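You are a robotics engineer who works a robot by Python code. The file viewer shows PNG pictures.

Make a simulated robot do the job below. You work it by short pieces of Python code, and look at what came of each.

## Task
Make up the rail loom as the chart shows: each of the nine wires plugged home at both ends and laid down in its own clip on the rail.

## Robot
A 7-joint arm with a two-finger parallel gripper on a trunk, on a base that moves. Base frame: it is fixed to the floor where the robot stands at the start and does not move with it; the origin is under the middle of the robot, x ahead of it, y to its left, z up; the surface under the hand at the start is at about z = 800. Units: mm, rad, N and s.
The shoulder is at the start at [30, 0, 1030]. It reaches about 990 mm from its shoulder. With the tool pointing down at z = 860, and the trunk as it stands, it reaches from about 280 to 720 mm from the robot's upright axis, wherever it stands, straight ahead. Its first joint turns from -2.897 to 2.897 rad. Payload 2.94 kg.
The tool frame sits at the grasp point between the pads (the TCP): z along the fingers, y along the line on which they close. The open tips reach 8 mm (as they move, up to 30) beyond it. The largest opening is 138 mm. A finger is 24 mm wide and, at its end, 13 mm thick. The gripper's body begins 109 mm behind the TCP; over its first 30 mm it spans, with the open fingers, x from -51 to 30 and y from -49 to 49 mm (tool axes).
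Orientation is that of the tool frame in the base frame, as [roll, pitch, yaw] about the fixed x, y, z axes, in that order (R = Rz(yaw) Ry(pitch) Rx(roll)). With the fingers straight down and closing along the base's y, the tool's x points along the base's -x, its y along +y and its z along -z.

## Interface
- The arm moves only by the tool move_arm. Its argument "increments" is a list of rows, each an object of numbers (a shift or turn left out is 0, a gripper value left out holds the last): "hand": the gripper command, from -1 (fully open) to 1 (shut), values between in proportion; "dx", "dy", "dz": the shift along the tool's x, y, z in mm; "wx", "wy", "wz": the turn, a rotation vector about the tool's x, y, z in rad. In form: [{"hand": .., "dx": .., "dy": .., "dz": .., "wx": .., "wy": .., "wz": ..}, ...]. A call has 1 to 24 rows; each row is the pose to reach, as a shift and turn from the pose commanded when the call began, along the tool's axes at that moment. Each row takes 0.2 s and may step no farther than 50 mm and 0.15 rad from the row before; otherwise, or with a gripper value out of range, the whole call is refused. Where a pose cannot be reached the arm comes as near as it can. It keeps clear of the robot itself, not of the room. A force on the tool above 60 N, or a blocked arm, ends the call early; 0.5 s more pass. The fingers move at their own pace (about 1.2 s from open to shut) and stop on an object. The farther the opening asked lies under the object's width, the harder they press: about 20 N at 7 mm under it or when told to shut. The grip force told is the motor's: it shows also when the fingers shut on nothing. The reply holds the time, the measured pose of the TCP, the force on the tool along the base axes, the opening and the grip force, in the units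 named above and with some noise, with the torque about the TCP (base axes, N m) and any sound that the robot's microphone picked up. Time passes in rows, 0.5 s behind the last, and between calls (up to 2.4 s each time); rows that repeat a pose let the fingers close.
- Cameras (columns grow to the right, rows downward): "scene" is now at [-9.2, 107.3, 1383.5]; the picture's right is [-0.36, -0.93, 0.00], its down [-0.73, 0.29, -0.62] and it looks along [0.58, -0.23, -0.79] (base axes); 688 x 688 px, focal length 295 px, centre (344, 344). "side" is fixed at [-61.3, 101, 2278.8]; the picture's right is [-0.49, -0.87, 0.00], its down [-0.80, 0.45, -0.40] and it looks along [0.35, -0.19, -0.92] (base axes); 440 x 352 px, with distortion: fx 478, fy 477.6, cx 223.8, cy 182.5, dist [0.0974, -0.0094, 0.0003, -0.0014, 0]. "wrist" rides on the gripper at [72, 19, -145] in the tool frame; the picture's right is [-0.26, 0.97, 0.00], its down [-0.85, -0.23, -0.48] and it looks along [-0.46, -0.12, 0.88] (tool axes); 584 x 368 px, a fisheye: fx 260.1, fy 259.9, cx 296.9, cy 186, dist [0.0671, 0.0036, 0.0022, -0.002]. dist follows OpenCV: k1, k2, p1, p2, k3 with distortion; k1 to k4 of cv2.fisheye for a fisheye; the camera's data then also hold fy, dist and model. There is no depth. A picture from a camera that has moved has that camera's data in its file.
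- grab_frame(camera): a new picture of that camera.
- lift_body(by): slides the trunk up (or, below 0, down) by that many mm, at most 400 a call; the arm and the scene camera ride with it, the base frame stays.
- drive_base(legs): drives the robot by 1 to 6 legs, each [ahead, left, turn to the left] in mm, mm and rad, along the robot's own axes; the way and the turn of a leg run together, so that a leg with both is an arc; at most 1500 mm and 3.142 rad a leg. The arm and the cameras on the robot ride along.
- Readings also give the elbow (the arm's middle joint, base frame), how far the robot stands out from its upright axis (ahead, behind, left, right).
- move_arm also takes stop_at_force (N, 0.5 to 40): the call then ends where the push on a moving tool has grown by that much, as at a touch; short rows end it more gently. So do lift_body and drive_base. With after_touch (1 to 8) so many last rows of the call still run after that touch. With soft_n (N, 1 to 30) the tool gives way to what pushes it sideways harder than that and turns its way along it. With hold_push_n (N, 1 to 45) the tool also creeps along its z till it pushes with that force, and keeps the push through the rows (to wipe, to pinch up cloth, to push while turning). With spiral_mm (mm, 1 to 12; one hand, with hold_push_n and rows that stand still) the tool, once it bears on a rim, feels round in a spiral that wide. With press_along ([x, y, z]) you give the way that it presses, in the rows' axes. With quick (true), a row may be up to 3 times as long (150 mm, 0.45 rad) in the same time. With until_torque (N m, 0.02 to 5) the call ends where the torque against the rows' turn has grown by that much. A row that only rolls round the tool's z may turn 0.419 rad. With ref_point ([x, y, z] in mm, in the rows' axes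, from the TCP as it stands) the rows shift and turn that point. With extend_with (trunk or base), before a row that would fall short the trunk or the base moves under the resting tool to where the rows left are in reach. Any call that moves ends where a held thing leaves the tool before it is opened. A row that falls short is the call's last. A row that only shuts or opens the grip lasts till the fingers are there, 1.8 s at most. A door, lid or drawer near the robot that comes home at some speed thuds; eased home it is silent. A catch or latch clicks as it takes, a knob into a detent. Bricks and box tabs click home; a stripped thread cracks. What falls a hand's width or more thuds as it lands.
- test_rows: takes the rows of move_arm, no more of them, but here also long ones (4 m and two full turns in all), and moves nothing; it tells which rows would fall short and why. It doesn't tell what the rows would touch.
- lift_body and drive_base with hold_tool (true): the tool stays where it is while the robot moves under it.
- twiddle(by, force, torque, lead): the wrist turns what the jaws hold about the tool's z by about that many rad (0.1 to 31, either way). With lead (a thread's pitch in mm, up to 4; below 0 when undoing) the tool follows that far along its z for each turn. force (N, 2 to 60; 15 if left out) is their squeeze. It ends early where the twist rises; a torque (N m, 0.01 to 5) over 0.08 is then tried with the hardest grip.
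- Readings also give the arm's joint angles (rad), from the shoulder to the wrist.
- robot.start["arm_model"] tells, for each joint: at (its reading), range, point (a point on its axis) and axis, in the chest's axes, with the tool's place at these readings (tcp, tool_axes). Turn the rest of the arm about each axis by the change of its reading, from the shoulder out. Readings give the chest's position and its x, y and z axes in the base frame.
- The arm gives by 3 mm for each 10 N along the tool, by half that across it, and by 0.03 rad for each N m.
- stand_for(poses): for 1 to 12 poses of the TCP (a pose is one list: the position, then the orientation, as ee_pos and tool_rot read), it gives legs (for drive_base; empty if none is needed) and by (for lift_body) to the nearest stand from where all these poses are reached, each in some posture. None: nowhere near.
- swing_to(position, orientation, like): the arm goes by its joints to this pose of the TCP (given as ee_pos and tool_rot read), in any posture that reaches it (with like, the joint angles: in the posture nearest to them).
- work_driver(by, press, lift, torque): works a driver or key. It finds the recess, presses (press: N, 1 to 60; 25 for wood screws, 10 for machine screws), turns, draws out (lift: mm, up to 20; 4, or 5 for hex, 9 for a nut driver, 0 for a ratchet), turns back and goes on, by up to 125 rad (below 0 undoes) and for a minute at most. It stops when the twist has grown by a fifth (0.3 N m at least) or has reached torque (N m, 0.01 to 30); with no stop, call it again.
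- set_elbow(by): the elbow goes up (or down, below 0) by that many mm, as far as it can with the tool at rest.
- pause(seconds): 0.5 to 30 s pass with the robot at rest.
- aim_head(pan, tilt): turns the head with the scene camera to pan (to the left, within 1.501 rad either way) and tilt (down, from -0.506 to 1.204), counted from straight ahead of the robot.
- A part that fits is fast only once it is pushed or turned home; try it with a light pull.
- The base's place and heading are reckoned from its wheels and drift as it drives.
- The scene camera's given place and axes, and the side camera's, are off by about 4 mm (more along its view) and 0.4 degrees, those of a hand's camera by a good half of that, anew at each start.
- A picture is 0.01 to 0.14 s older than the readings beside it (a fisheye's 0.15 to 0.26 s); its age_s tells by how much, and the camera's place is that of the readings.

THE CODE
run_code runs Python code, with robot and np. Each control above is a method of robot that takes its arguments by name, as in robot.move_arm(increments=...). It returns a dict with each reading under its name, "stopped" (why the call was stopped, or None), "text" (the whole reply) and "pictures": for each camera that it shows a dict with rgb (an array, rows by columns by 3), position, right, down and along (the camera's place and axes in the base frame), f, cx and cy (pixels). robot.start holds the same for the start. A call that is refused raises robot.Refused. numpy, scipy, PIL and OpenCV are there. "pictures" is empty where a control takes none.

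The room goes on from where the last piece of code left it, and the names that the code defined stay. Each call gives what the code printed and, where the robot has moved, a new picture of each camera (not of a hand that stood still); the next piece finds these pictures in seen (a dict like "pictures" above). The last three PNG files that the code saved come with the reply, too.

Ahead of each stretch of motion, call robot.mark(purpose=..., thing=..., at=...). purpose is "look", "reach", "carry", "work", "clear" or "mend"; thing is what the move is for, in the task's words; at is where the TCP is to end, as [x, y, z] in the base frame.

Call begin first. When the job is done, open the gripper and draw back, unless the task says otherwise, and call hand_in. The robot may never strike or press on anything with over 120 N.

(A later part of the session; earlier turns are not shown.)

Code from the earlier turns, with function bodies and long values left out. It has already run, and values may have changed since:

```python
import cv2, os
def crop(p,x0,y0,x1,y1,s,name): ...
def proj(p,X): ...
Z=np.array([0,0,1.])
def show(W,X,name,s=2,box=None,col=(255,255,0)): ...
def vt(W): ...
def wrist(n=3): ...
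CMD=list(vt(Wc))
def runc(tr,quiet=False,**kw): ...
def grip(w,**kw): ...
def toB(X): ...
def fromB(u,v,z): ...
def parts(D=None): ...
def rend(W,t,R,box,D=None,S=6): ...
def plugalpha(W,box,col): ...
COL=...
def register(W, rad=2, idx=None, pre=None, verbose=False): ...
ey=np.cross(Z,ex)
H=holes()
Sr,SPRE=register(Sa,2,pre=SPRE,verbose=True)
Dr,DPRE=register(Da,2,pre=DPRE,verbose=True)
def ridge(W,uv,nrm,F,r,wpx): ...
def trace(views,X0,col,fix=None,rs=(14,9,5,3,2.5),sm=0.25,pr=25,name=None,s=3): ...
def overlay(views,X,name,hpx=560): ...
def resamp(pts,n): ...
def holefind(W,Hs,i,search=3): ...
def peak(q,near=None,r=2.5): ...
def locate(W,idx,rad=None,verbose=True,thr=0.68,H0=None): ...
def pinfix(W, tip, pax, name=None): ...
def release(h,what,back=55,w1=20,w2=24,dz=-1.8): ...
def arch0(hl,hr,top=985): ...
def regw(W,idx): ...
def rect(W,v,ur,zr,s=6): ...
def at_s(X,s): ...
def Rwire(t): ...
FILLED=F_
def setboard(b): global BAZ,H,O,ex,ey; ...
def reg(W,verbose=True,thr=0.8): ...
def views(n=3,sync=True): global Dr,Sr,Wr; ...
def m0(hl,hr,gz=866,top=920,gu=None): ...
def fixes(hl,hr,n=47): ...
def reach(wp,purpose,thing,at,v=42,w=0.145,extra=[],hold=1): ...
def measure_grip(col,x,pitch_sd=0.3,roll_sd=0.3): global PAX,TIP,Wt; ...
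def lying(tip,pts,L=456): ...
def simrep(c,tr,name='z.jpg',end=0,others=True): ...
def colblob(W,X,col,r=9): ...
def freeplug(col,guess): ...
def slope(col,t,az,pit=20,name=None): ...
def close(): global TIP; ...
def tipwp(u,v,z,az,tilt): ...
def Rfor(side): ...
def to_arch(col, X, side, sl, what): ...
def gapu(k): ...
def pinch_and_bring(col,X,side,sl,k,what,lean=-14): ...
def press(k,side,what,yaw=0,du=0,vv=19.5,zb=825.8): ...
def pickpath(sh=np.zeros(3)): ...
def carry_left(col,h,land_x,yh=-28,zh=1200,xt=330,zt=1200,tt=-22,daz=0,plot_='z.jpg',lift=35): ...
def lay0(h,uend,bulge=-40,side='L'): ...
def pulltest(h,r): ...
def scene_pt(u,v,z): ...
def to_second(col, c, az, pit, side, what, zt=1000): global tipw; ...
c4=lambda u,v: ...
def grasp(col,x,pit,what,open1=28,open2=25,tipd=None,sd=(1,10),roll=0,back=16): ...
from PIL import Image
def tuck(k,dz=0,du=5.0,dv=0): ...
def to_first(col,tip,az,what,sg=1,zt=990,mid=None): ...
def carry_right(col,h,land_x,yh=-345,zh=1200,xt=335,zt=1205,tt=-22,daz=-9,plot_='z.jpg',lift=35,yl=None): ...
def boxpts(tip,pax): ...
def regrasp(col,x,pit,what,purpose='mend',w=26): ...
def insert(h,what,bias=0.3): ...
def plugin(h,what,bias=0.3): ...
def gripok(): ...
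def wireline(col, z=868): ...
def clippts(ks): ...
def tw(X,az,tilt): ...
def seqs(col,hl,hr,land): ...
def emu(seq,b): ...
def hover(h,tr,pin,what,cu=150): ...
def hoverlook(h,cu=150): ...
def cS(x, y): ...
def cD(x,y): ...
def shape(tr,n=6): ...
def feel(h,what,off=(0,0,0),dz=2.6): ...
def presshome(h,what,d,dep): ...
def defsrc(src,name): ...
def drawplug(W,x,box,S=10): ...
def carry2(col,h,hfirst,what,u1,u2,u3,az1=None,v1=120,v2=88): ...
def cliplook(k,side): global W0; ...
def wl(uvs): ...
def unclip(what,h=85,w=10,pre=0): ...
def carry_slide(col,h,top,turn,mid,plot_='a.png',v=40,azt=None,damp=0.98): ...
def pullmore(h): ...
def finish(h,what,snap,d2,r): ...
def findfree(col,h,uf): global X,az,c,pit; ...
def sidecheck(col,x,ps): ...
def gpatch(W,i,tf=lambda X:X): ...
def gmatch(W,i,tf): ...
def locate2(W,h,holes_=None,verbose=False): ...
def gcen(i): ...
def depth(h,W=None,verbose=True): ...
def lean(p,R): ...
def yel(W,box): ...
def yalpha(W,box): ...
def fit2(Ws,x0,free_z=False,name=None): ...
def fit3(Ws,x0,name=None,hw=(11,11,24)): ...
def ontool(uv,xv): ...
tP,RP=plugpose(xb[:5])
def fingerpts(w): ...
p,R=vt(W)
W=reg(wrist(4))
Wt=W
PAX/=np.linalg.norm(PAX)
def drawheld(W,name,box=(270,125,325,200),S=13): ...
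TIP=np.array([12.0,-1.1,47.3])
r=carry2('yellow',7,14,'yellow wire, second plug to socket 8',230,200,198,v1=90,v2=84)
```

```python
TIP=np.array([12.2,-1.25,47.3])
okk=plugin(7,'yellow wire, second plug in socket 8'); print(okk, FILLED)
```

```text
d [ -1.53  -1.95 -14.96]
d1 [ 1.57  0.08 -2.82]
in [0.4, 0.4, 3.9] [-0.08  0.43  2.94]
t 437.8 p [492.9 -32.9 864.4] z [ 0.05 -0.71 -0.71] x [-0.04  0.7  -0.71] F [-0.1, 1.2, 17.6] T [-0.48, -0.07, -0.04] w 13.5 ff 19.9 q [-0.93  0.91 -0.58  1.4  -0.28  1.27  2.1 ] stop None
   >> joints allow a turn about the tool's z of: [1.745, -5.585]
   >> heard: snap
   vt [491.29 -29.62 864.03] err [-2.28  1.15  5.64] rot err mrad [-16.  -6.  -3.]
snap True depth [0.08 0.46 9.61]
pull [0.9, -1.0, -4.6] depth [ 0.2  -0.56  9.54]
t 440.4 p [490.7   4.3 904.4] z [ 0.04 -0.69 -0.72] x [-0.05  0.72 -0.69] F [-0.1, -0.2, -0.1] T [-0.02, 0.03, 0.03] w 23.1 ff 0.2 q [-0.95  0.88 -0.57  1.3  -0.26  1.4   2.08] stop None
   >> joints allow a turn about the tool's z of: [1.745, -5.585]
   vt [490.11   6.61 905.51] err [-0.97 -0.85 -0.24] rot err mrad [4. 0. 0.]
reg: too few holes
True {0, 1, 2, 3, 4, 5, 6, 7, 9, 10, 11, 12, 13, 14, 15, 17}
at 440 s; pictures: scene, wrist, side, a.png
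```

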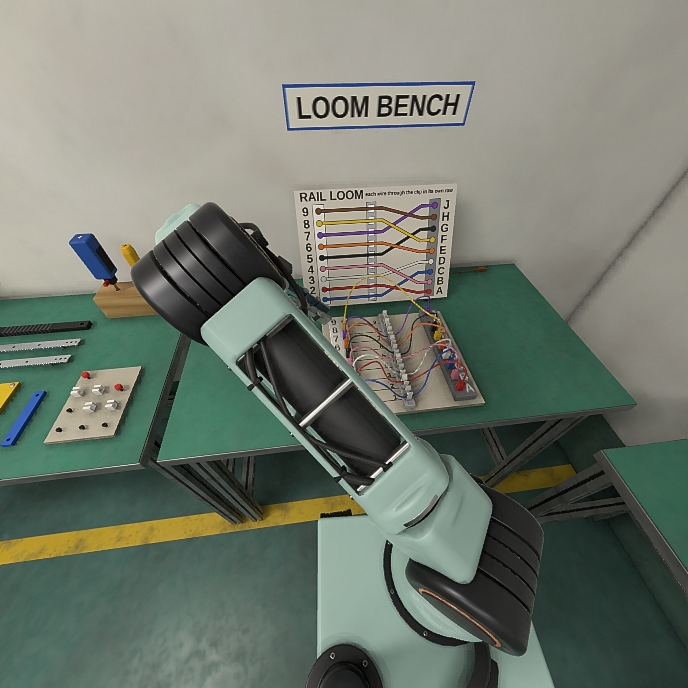

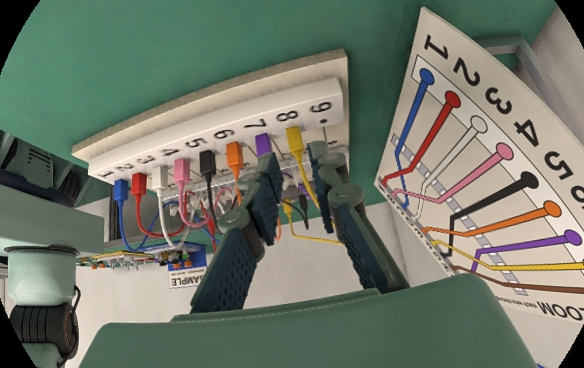

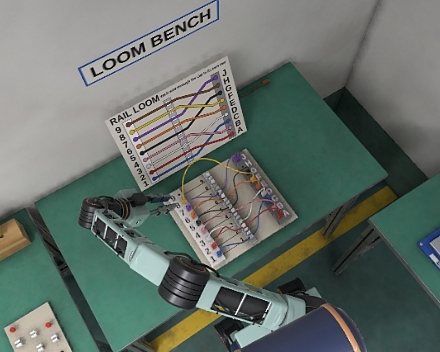

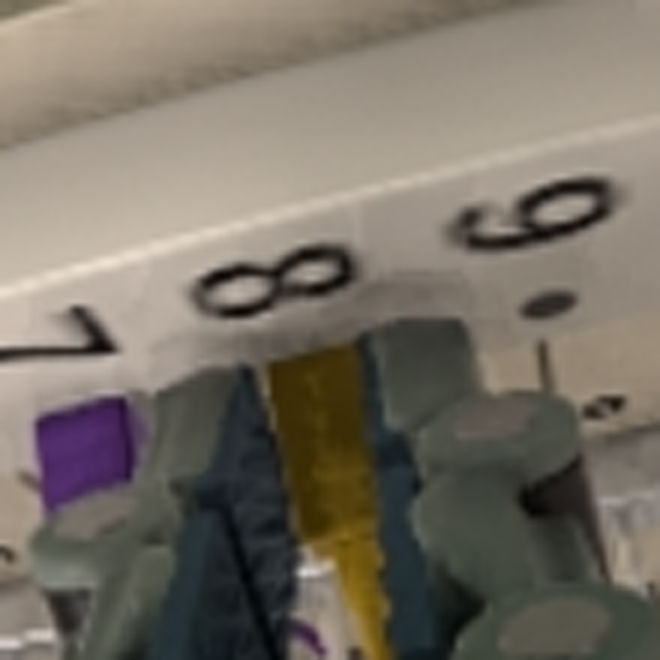

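```python
l,r_=7,14
X0=resamp([H[l]-9*Z,H[l]+12*Z,H[l]+33*Z,fromB(214,-3,893),fromB(240,-25,930),fromB(268,-80,940),fromB(235,-150,925),fromB(180,-205,905),fromB(153,-228,888),H[r_]+33*Z,H[r_]+12*Z,H[r_]-9*Z],47)
X,cnt=trace([Sr,Dr,Wr],X0,'yellow',fix=fixes(l,r_),name='c.png'); print(cnt); print(toB(X)[::2].round().tolist()); print(at_s(X,0)[2])
c=proj(Sr,fromB(200,-110,900)[None])[0]; crop(Sr,int(c[0])-70,int(c[1])-50,int(c[0])+70,int(c[1])+50,8,'a.png')
c=proj(Dr,fromB(200,-110,900)[None])[0]; crop(Dr,int(c[0])-55,int(c[1])-40,int(c[0])+55,int(c[1])+45,10,'b.png')
```

```text
[[0 0 1 1 0 0 1 0 1 0 0 1 1 1 0 1 1 0 0 0 1 1 1 0 0 0 0 1 0 1 0 0 0 0 0 0 0 0 0 0 0 0 1 0 1 0 0]
 [0 0 0 0 0 0 0 0 0 0 0 0 0 0 0 0 0 0 0 0 0 0 0 0 0 0 0 0 0 0 0 0 0 0 0 0 0 0 0 0 0 0 0 1 0 0 0]
 [0 0 0 0 1 1 1 1 1 0 0 0 0 0 0 0 0 0 0 0 0 0 0 0 0 0 0 1 1 1 1 1 1 1 1 1 1 1 1 1 1 1 1 0 1 0 0]]
[[210.0, 0.0, 822.0], [210.0, 0.0, 841.0], [211.0, -1.0, 861.0], [212.0, -3.0, 882.0], [217.0, -6.0, 901.0], [226.0, -13.0, 919.0], [238.0, -22.0, 933.0], [250.0, -36.0, 942.0], [261.0, -52.0, 947.0], [267.0, -71.0, 950.0], [268.0, -91.0, 949.0], [261.0, -109.0, 946.0], [249.0, -125.0, 942.0], [236.0, -139.0, 936.0], [221.0, -151.0, 929.0], [206.0, -163.0, 923.0], [193.0, -176.0, 917.0], [180.0, -190.0, 912.0], [168.0, -205.0, 907.0], [157.0, -219.0, 900.0], [150.0, -228.0, 883.0], [150.0, -230.0, 862.0], [150.0, -230.0, 842.0], [150.0, -230.0, 822.0]]
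464.0321801740757
at 440 s; pictures: c.png, a.png, b.png
```

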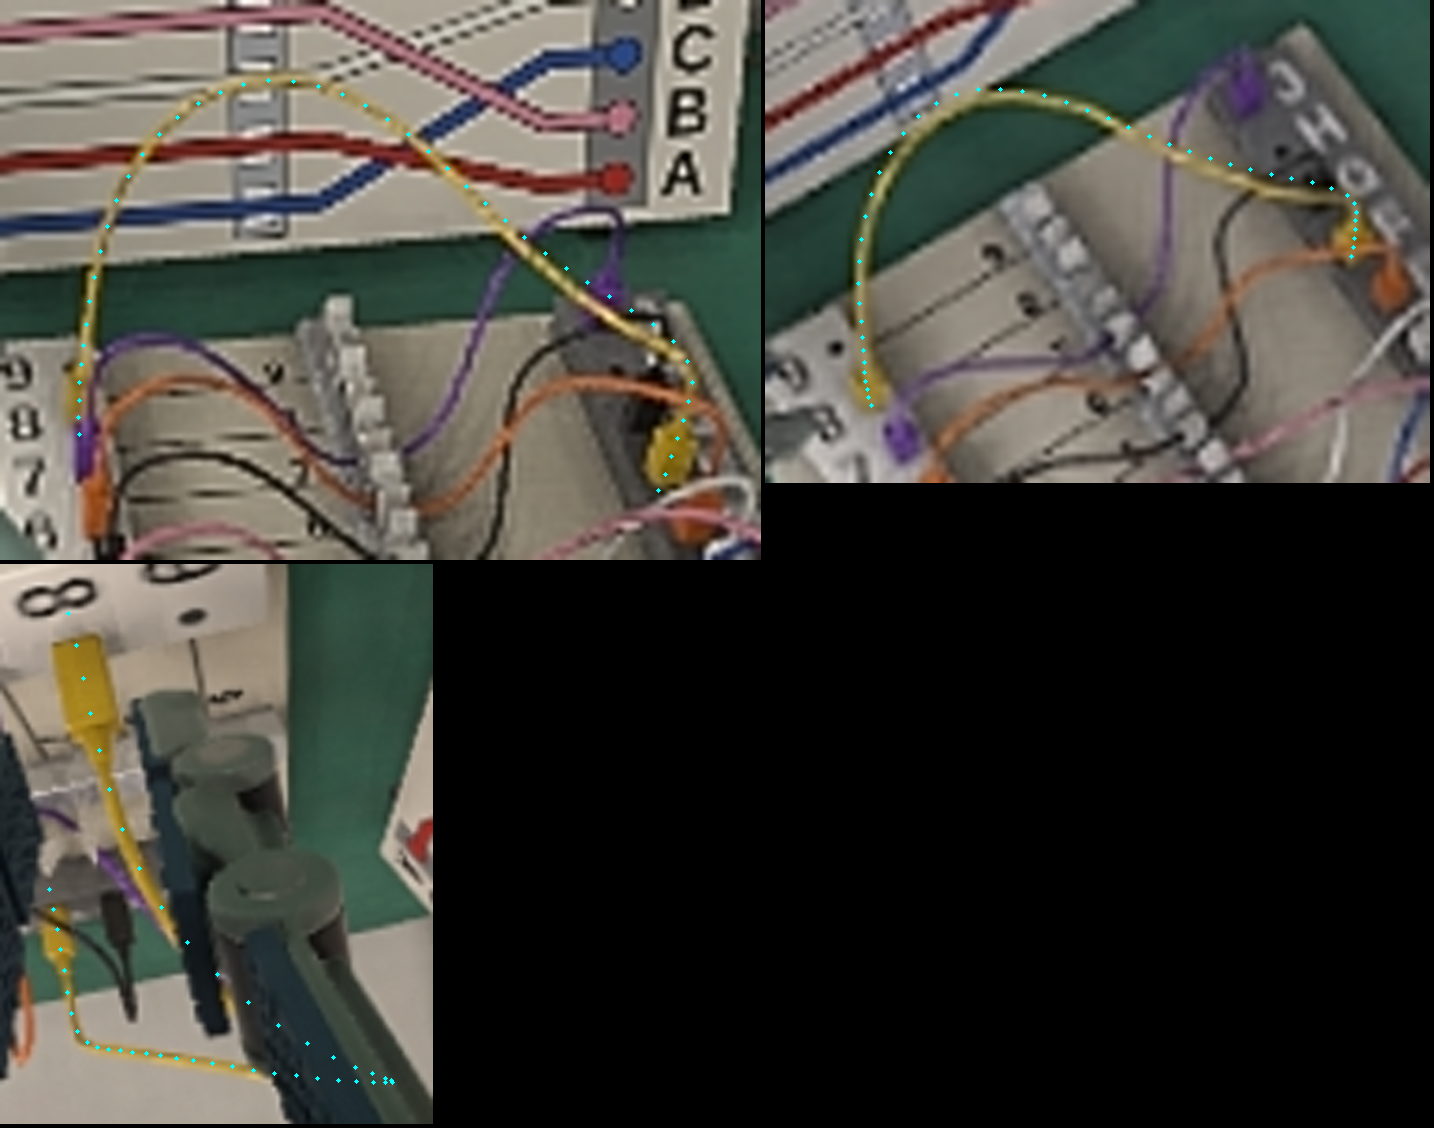

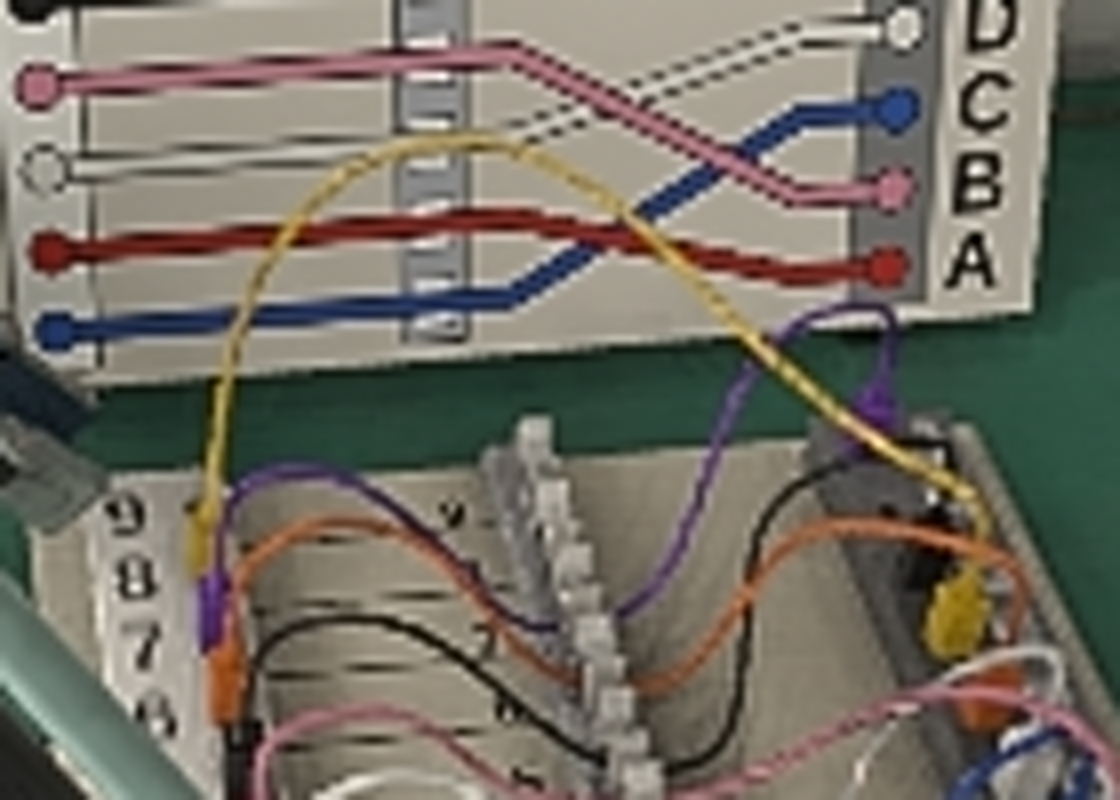

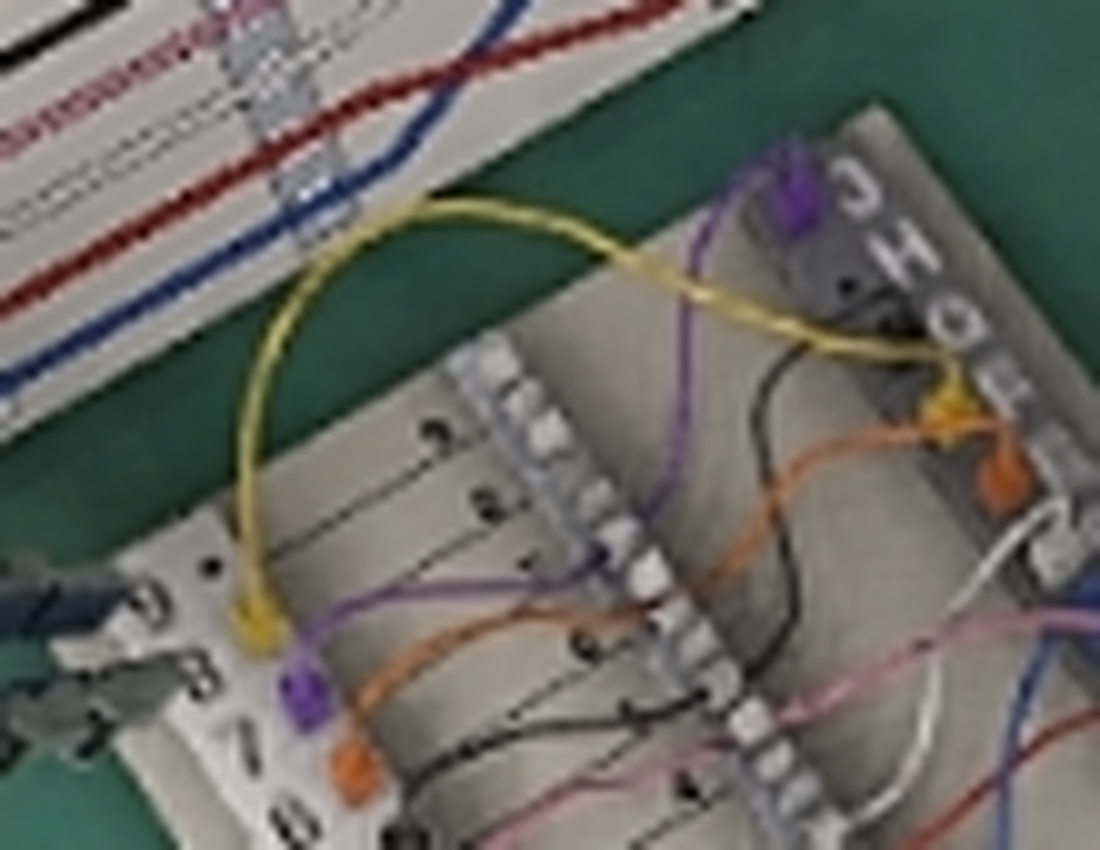

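```python
COL['yellow2']=(190,172,85)
X,cnt=trace([Sr,Dr,Wr],X,'yellow2',fix=fixes(7,14),rs=(8,5,3,2.5),name='a.png'); print(cnt.sum(1)); print(toB(X)[::2].round().tolist())
r=to_arch('yellow',X,'L',212,'yellow wire, middle')
if r:
    views(); X,cnt=trace([Sr,Dr,Wr],X,'yellow2',fix=fixes(7,14),name='c.png'); print(cnt); print(toB(X)[::2].round().tolist()); print(toB(at_s(X,231)[0]),at_s(X,231)[1:])
```

```text
[38 42 24]
[[210.0, 0.0, 822.0], [210.0, -0.0, 841.0], [210.0, -2.0, 861.0], [211.0, -4.0, 882.0], [217.0, -7.0, 903.0], [225.0, -13.0, 921.0], [235.0, -22.0, 937.0], [245.0, -35.0, 947.0], [253.0, -52.0, 953.0], [259.0, -71.0, 955.0], [260.0, -91.0, 954.0], [255.0, -109.0, 950.0], [246.0, -125.0, 944.0], [234.0, -139.0, 936.0], [220.0, -150.0, 929.0], [205.0, -162.0, 922.0], [189.0, -173.0, 916.0], [175.0, -186.0, 910.0], [164.0, -201.0, 904.0], [155.0, -217.0, 898.0], [151.0, -227.0, 882.0], [151.0, -229.0, 862.0], [151.0, -230.0, 842.0], [150.0, -230.0, 822.0]]
grip [[ 251.31 -116.25  947.37]] [0.39 0.87 0.31] L 461.1987132026775
t 442.9 p [ 534.9 -188.8  998.7] z [ 0.13  0.28 -0.95] x [0.4  0.86 0.31] F [0.1, -0.4, 1.0] T [-0.03, -0.02, 0.03] w 29.0 ff 0.1 q [-0.16  0.47 -0.52  1.48  0.57  1.26  1.52] stop None
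   >> joints allow a turn about the tool's z of: [1.571, -5.585]
   vt [ 535.02 -186.6  1000.34] err [-1.34 -3.6   0.19] rot err mrad [ 1. -4. -7.]
reg: too few holes
[[0 1 1 0 1 1 1 1 1 1 1 1 1 1 1 1 1 1 0 1 1 1 1 1 1 1 1 1 1 1 1 1 1 1 1 1 1 1 1 1 1 0 1 0 0 1 0]
 [1 0 0 0 1 1 1 1 1 1 1 1 1 1 1 1 1 1 1 1 1 1 1 1 0 0 0 1 1 1 1 0 0 0 1 1 0 0 0 0 0 0 0 0 0 0 0]
 [0 0 0 1 1 1 1 1 0 0 1 1 1 1 1 1 1 1 1 1 1 1 1 1 1 1 1 1 1 1 1 1 1 1 1 1 1 1 1 1 1 1 1 0 0 0 1]]
[[210.0, 0.0, 822.0], [210.0, -0.0, 841.0], [211.0, -2.0, 861.0], [214.0, -5.0, 882.0], [219.0, -8.0, 903.0], [226.0, -14.0, 922.0], [236.0, -23.0, 937.0], [245.0, -35.0, 947.0], [254.0, -52.0, 953.0], [259.0, -71.0, 955.0], [261.0, -91.0, 953.0], [256.0, -110.0, 949.0], [247.0, -125.0, 942.0], [235.0, -139.0, 935.0], [221.0, -151.0, 928.0], [205.0, -162.0, 921.0], [189.0, -174.0, 915.0], [175.0, -187.0, 909.0], [163.0, -201.0, 904.0], [154.0, -217.0, 897.0], [150.0, -228.0, 882.0], [150.0, -230.0, 862.0], [150.0, -230.0, 842.0], [150.0, -230.0, 822.0]]
[[ 252.44 -117.1   945.94]] (array([-0.4 , -0.86, -0.32]), np.float64(461.03193050789434))
at 443 s; pictures: scene, wrist, side, a.png, c.png
```

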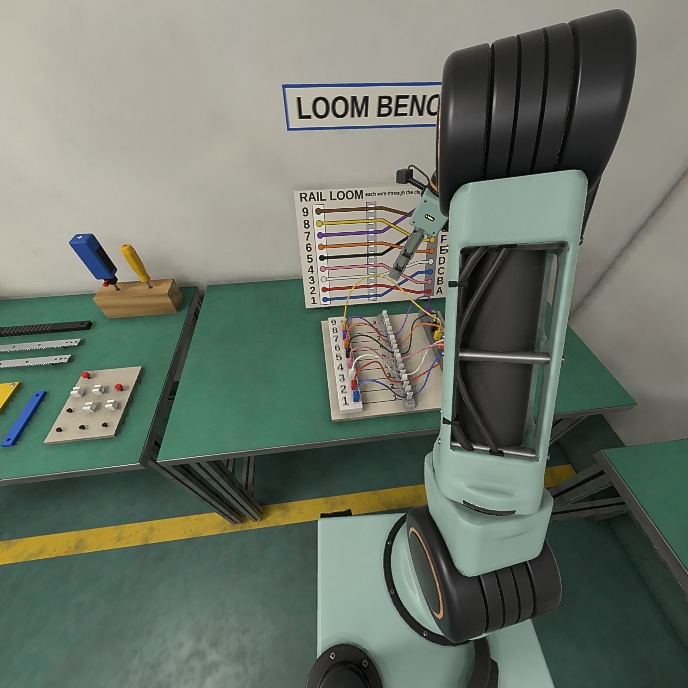

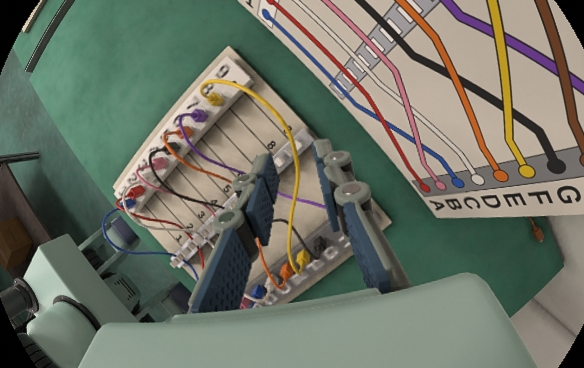

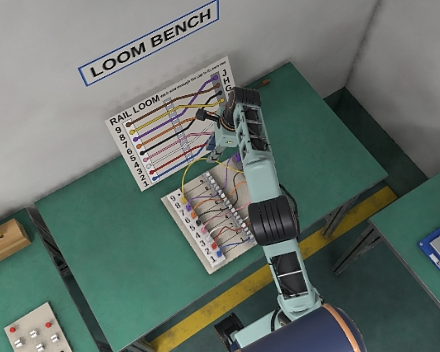

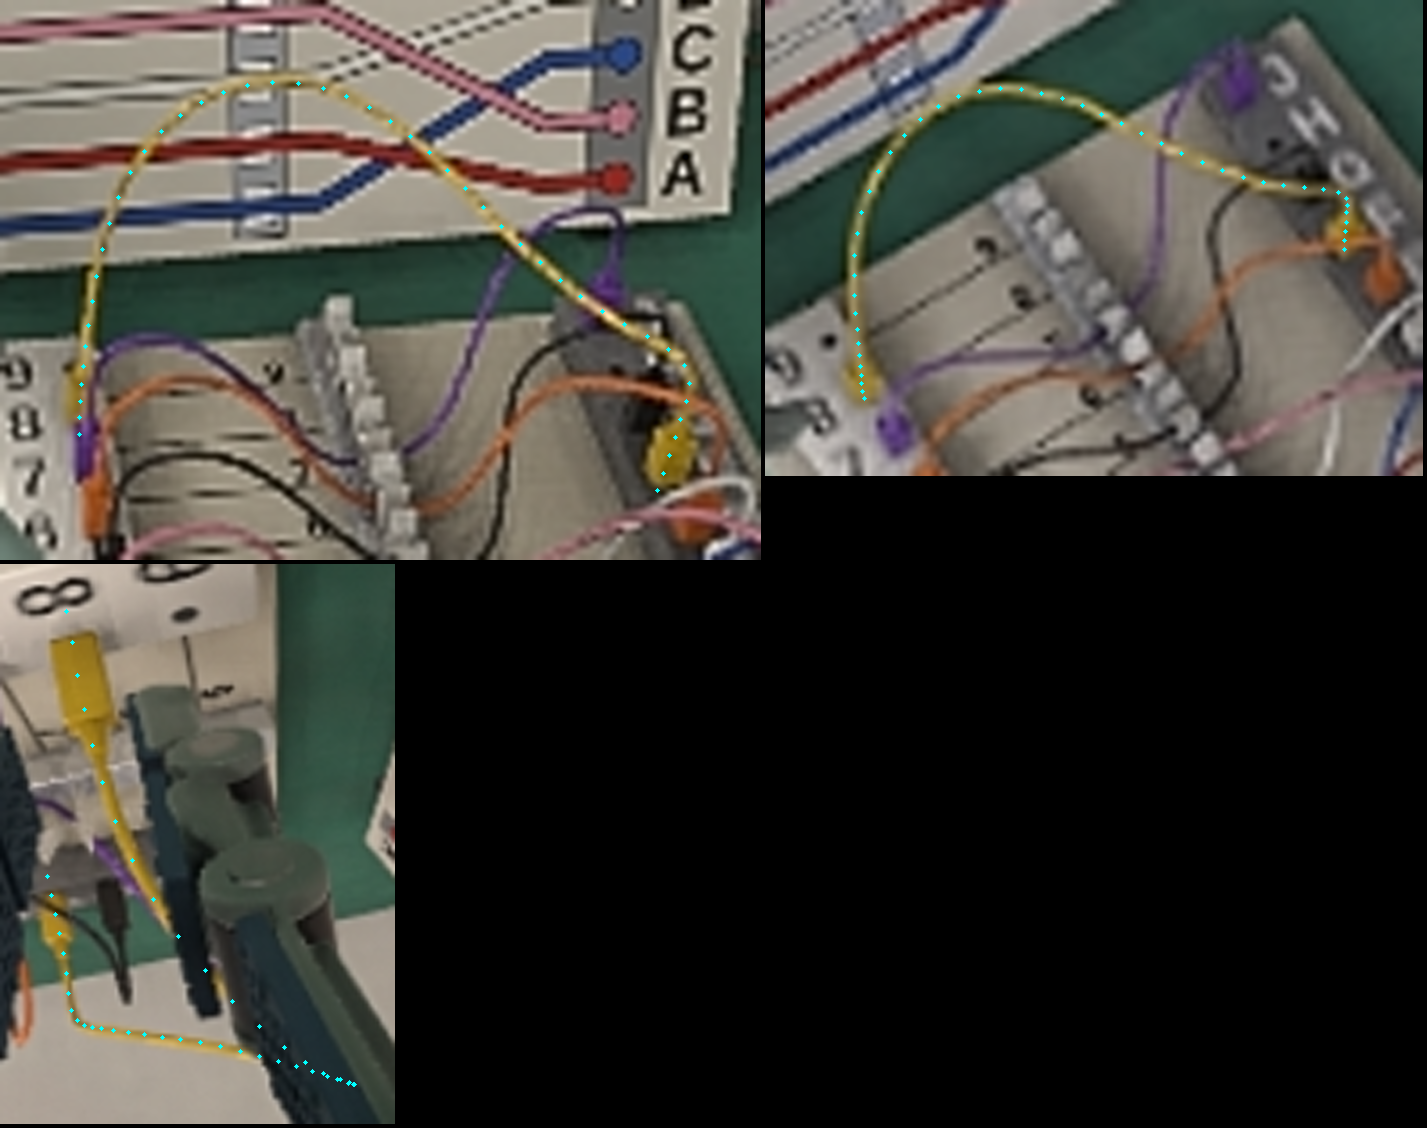

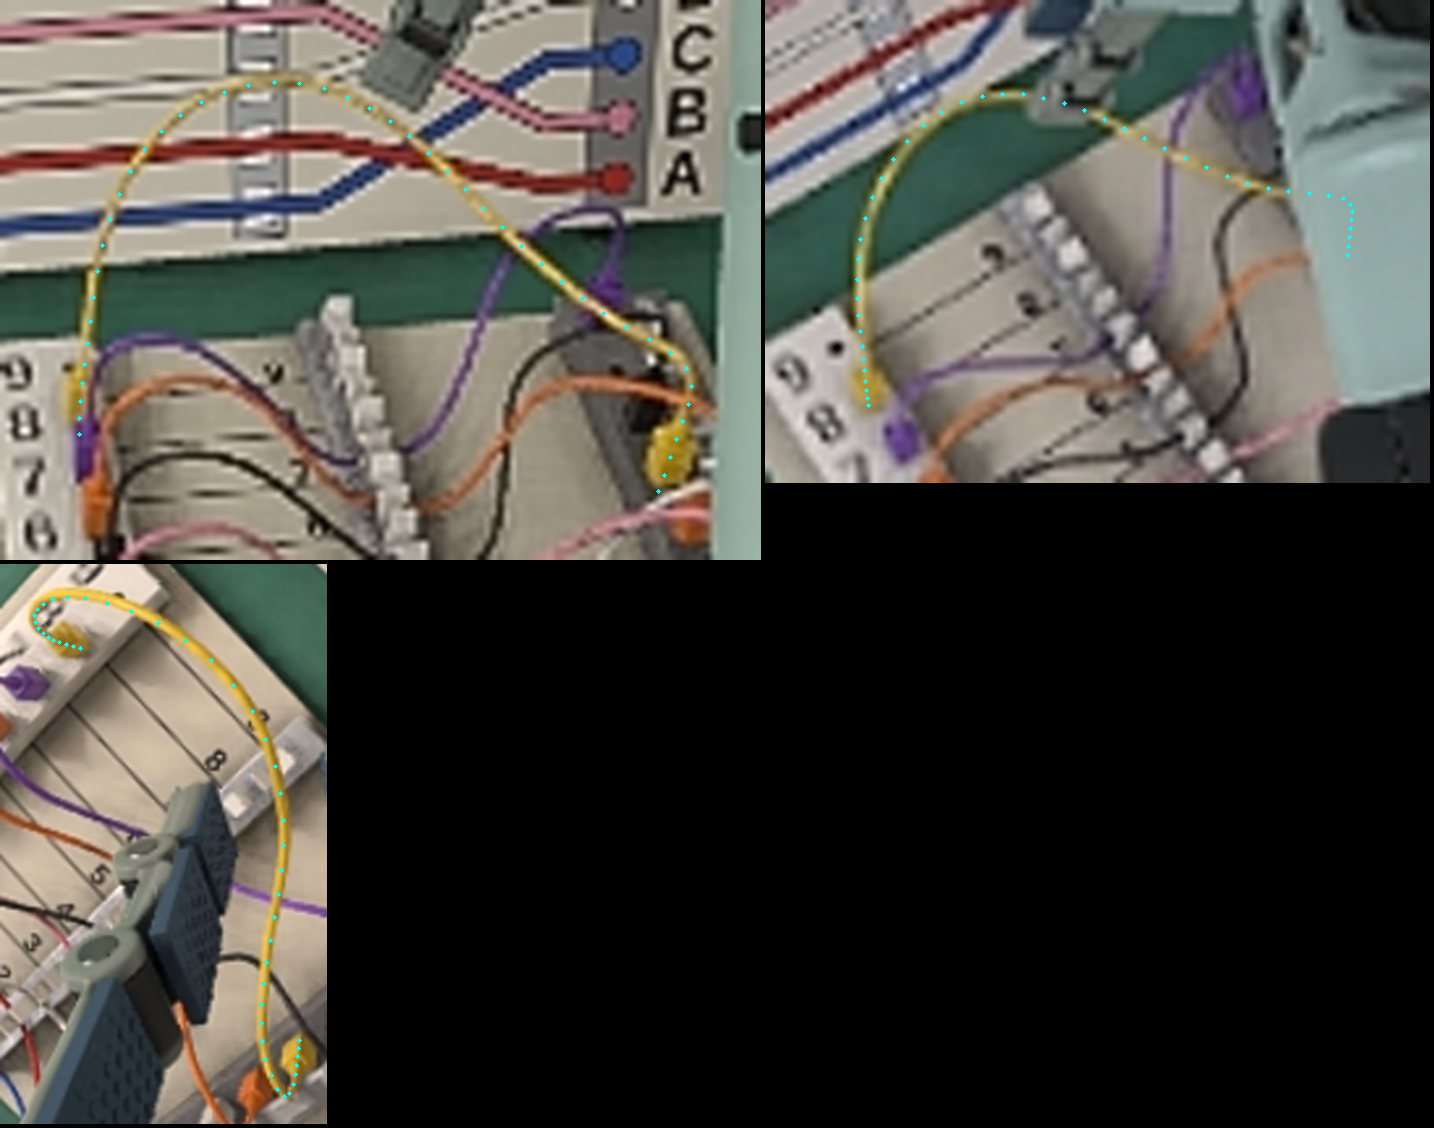

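```python
WB2=Wr
r=pinch_and_bring('yellow',X,'L',212,7,'yellow wire to clip 8',lean=-8)
if r: cliplook(7,'L')
```

```text
t 444.6 p [ 538.8 -173.5  965.4] z [ 0.13  0.29 -0.95] x [0.4  0.86 0.32] F [0.3, 1.2, -0.1] T [0.01, 0.01, 0.0] w 2.4 ff 19.3 q [-0.17  0.5  -0.49  1.53  0.61  1.18  1.5 ] stop None
   >> mean force: [-0.04, 0.27, 0.05]
   >> joints allow a turn about the tool's z of: [1.745, -5.585]
   vt [ 537.34 -171.39  966.13] err [-4.28  3.41 -1.08] rot err mrad [ 3.  2. -3.]
t 447.0 p [ 498.6 -181.6  890.1] z [-0.   -0.08 -1.  ] x [-0.06  1.   -0.07] F [-0.2, -0.2, -0.3] T [0.01, 0.03, -0.01] w 2.4 ff 19.7 q [-0.36  0.54 -0.5   1.66  0.21  1.    1.32] stop None
   >> joints allow a turn about the tool's z of: [2.269, -5.236]
   vt [ 497.57 -180.76  890.9 ] err [-3.89  4.99 -0.53] rot err mrad [-5.  5. -7.]
reg: too few holes
tips [ 205.92 -128.6   861.35]
tips [ 205.92 -128.6   861.35]
at 447 s; pictures: scene, wrist, side, a.png, b.png
```

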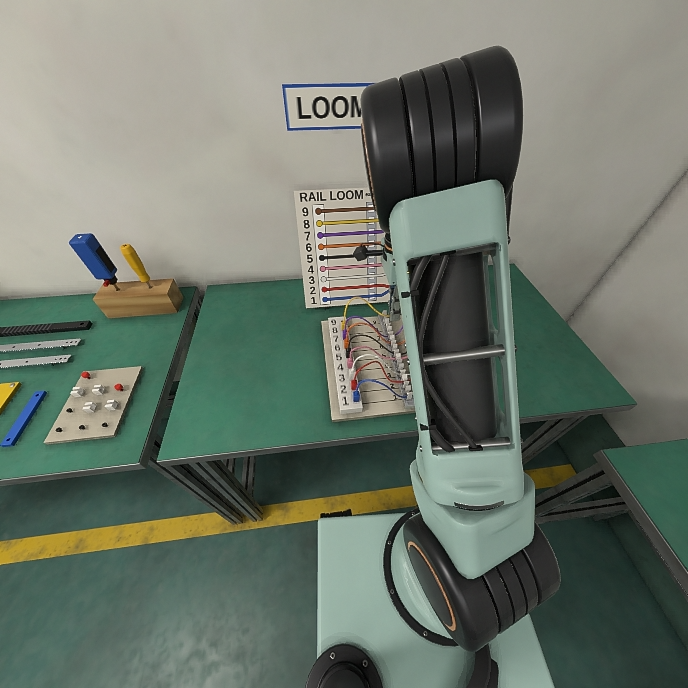

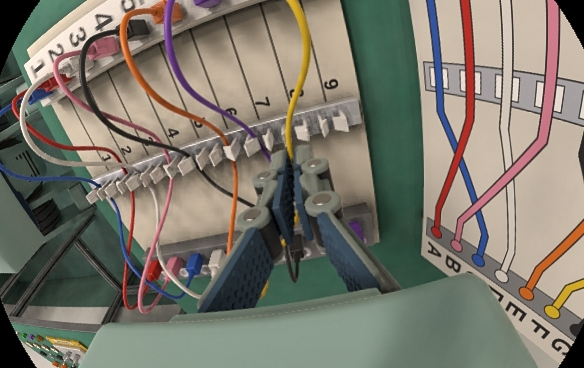

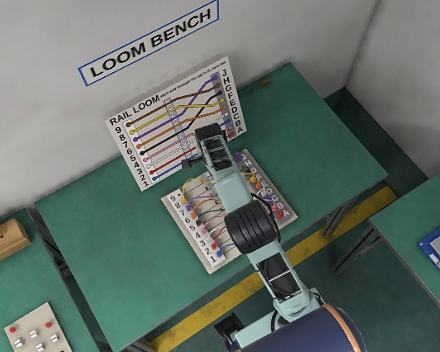

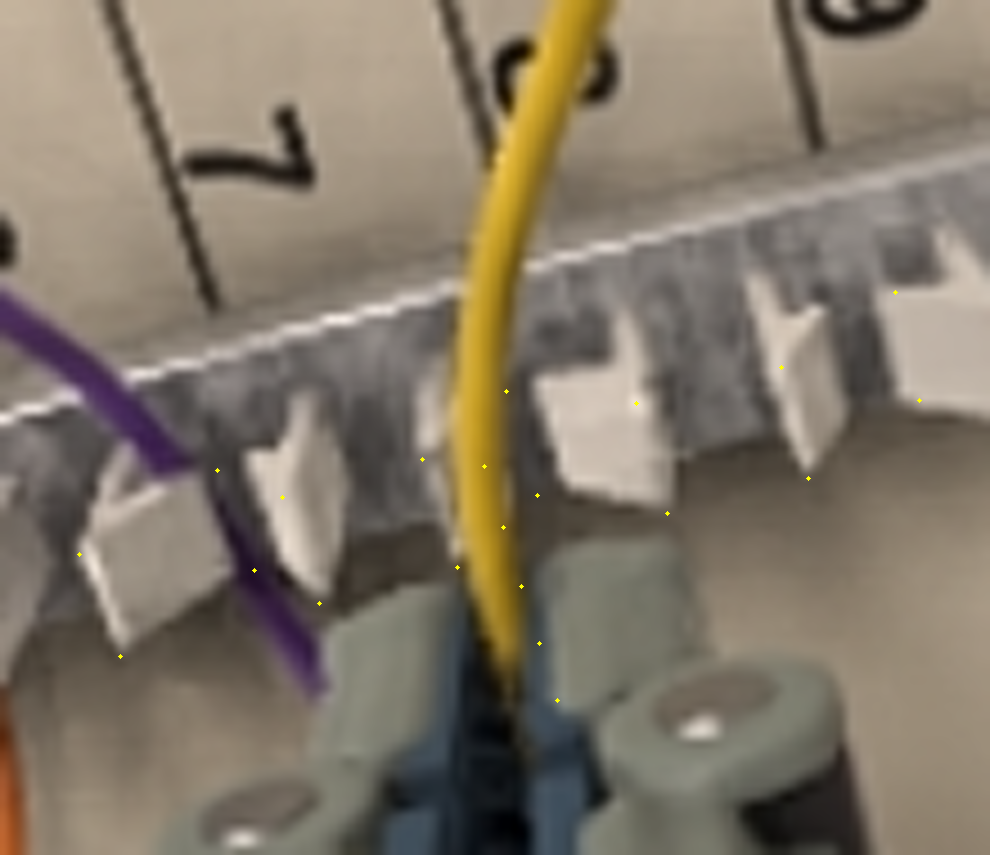

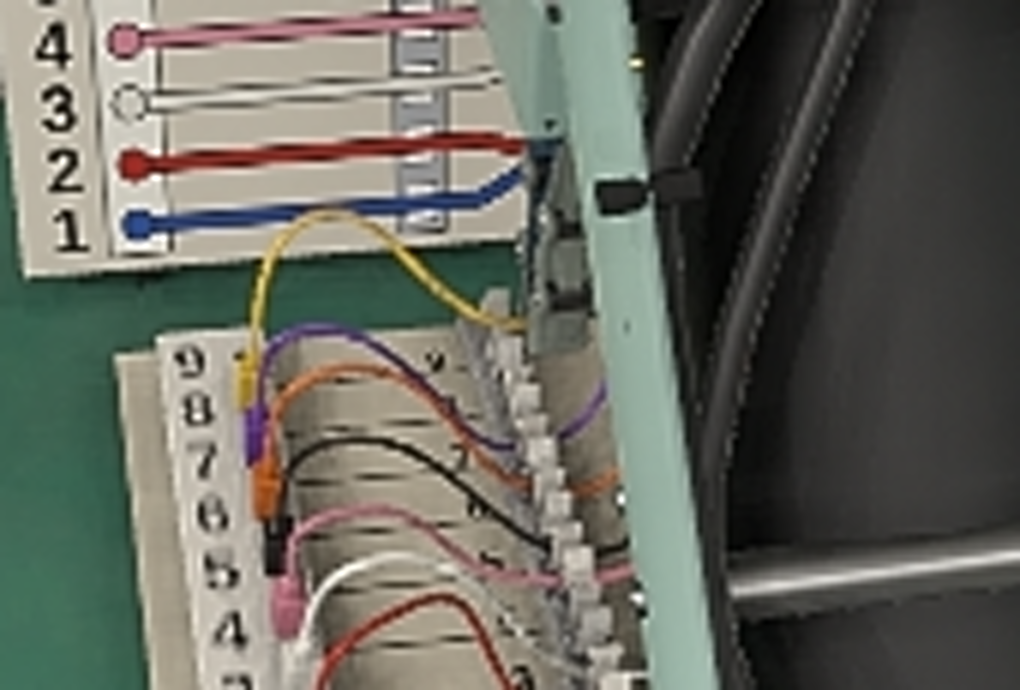

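```python
CMD[0]=CMD[0]-0.7*ey
r=press(7,'L','yellow wire into clip 8',yaw=3,du=0.8,vv=20.5)
show(Wr,clippts([6,7,8]),'a.png',9,(235,85,345,180))
```

```text
t 449.6 p [ 501.9 -188.7  853.9] z [ 0.01 -0.07 -1.  ] x [-0.12  0.99 -0.07] F [1.0, -1.0, -0.5] T [-0.04, 0.02, -0.02] w 2.4 ff 19.8 q [-0.33  0.59 -0.48  1.7   0.25  0.91  1.22] stop None
   >> joints allow a turn about the tool's z of: [2.443, -5.236]
   vt [ 501.61 -187.5   855.17] err [-0.64 -0.34 -0.06] rot err mrad [ 2. -4. -5.]
reg: too few holes
tips [[ 209.85 -135.39  825.62]]
at 450 s; pictures: scene, wrist, side, b.png, a.png
```

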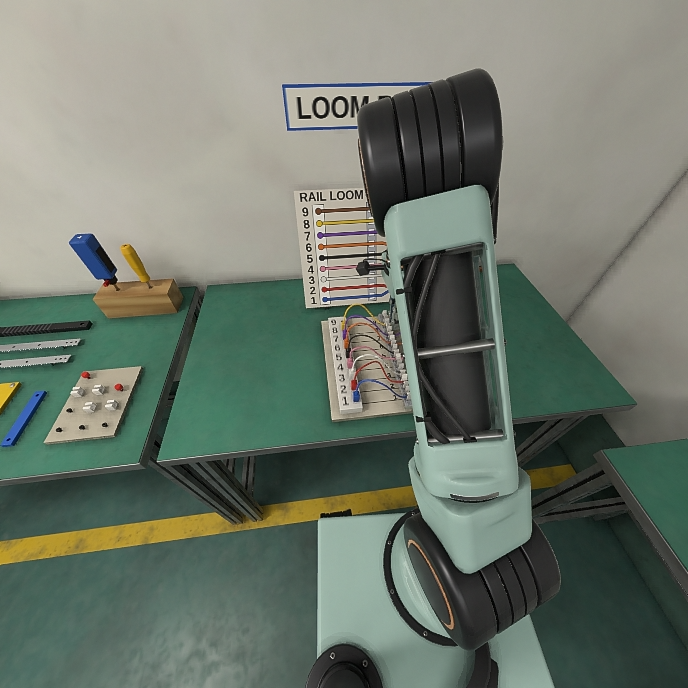

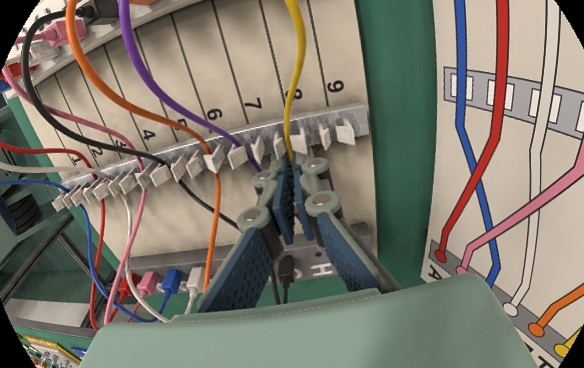

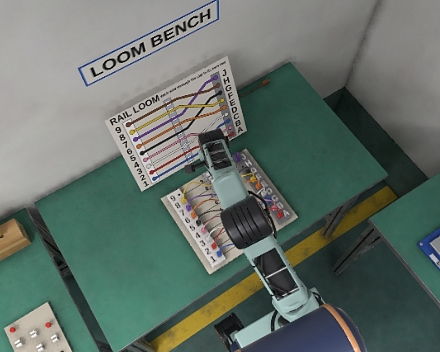

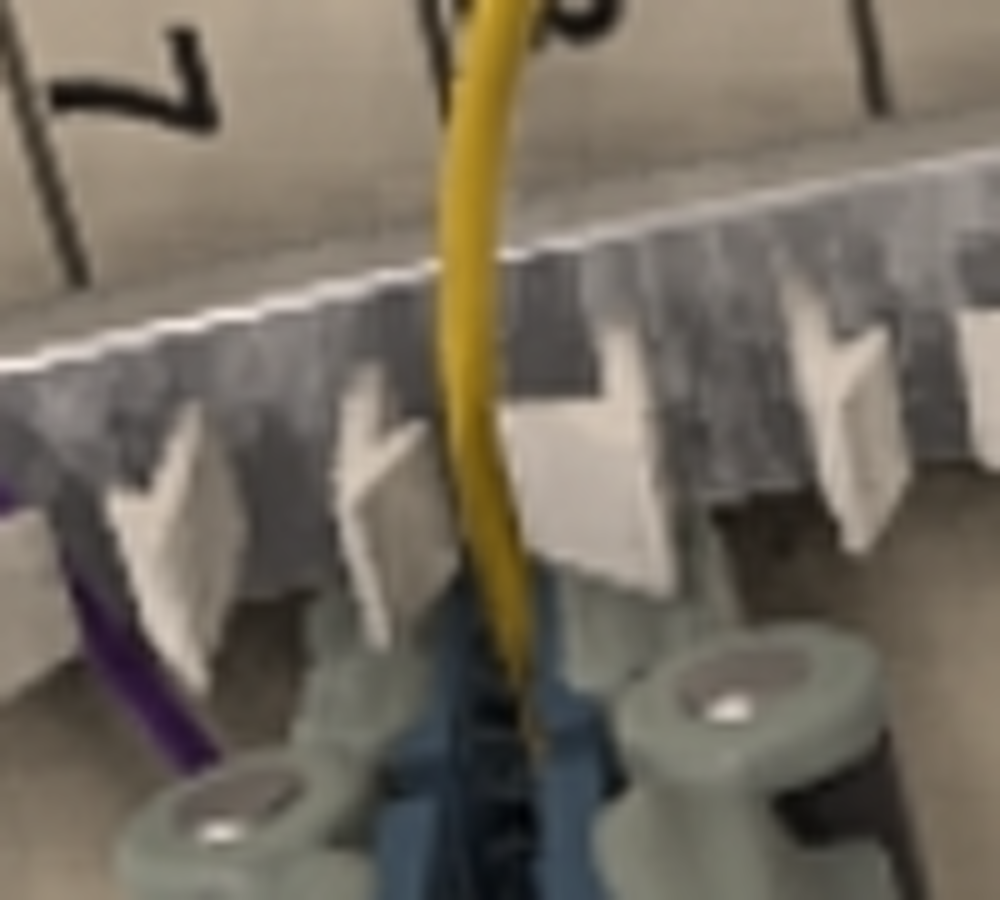

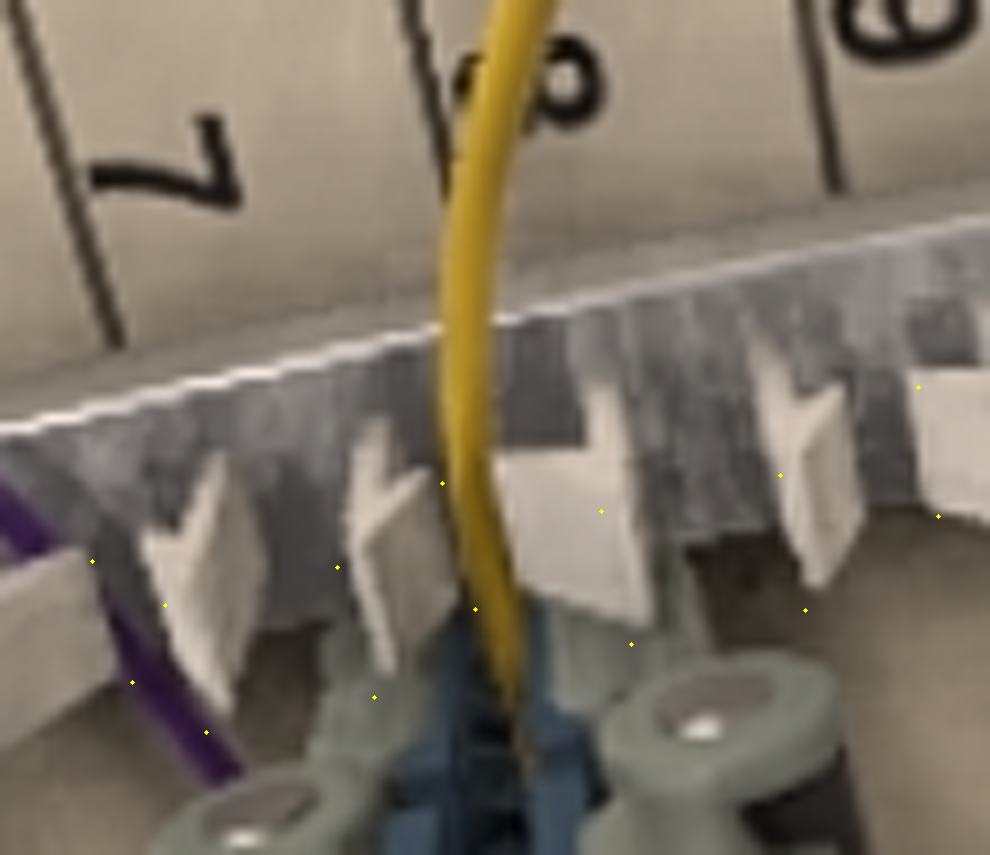

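```python
r=tuck(7,dz=-2.2,du=6.5,dv=0.6)
```

```text
reg: too few holes
F [-1.9, -1.7, 3.7] tips [[ 215.83 -134.07  824.09]]
at 451 s; pictures: scene, wrist, side, b.png
```

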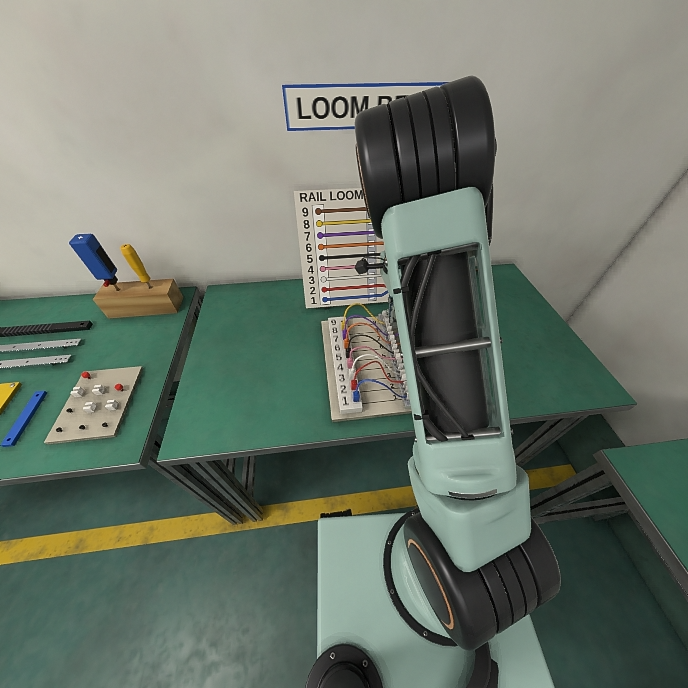

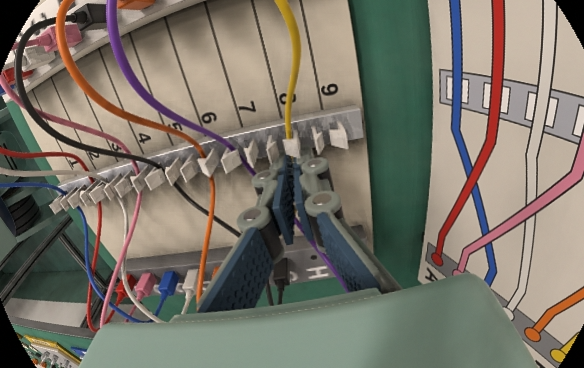

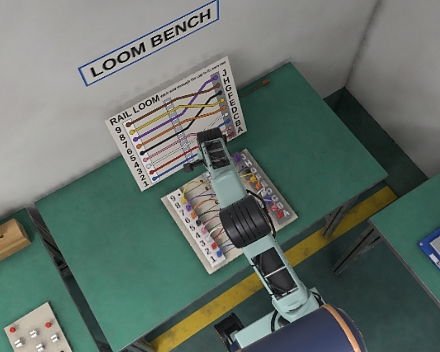

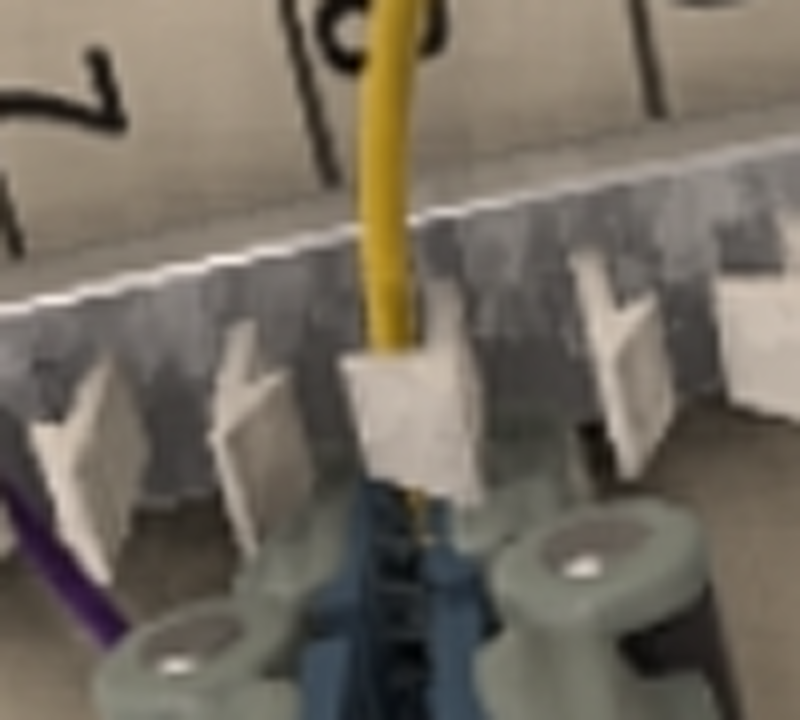

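```python
r=unclip('yellow wire',h=105,w=9,pre=0)
crop(Wr,150,20,430,280,4,'a.png')
c=proj(Sr,fromB(150,-100,860)[None])[0]; crop(Sr,int(c[0])-80,int(c[1])-55,int(c[0])+90,int(c[1])+60,6,'b.png')
```

```text
t 453.8 p [ 507.7 -189.4  958.3] z [ 0.02 -0.07 -1.  ] x [-0.12  0.99 -0.07] F [0.1, 0.1, -0.2] T [0.0, -0.01, -0.01] w 11.9 ff 0.0 q [-0.35  0.48 -0.52  1.55  0.18  1.15  1.25] stop None
   >> joints allow a turn about the tool's z of: [2.269, -5.061]
   vt [ 507.21 -189.67  958.34] err [-1.48 -3.56  0.31] rot err mrad [ 2. -7.  1.]
reg: too few holes
at 454 s; pictures: scene, wrist, side, a.png, b.png
```

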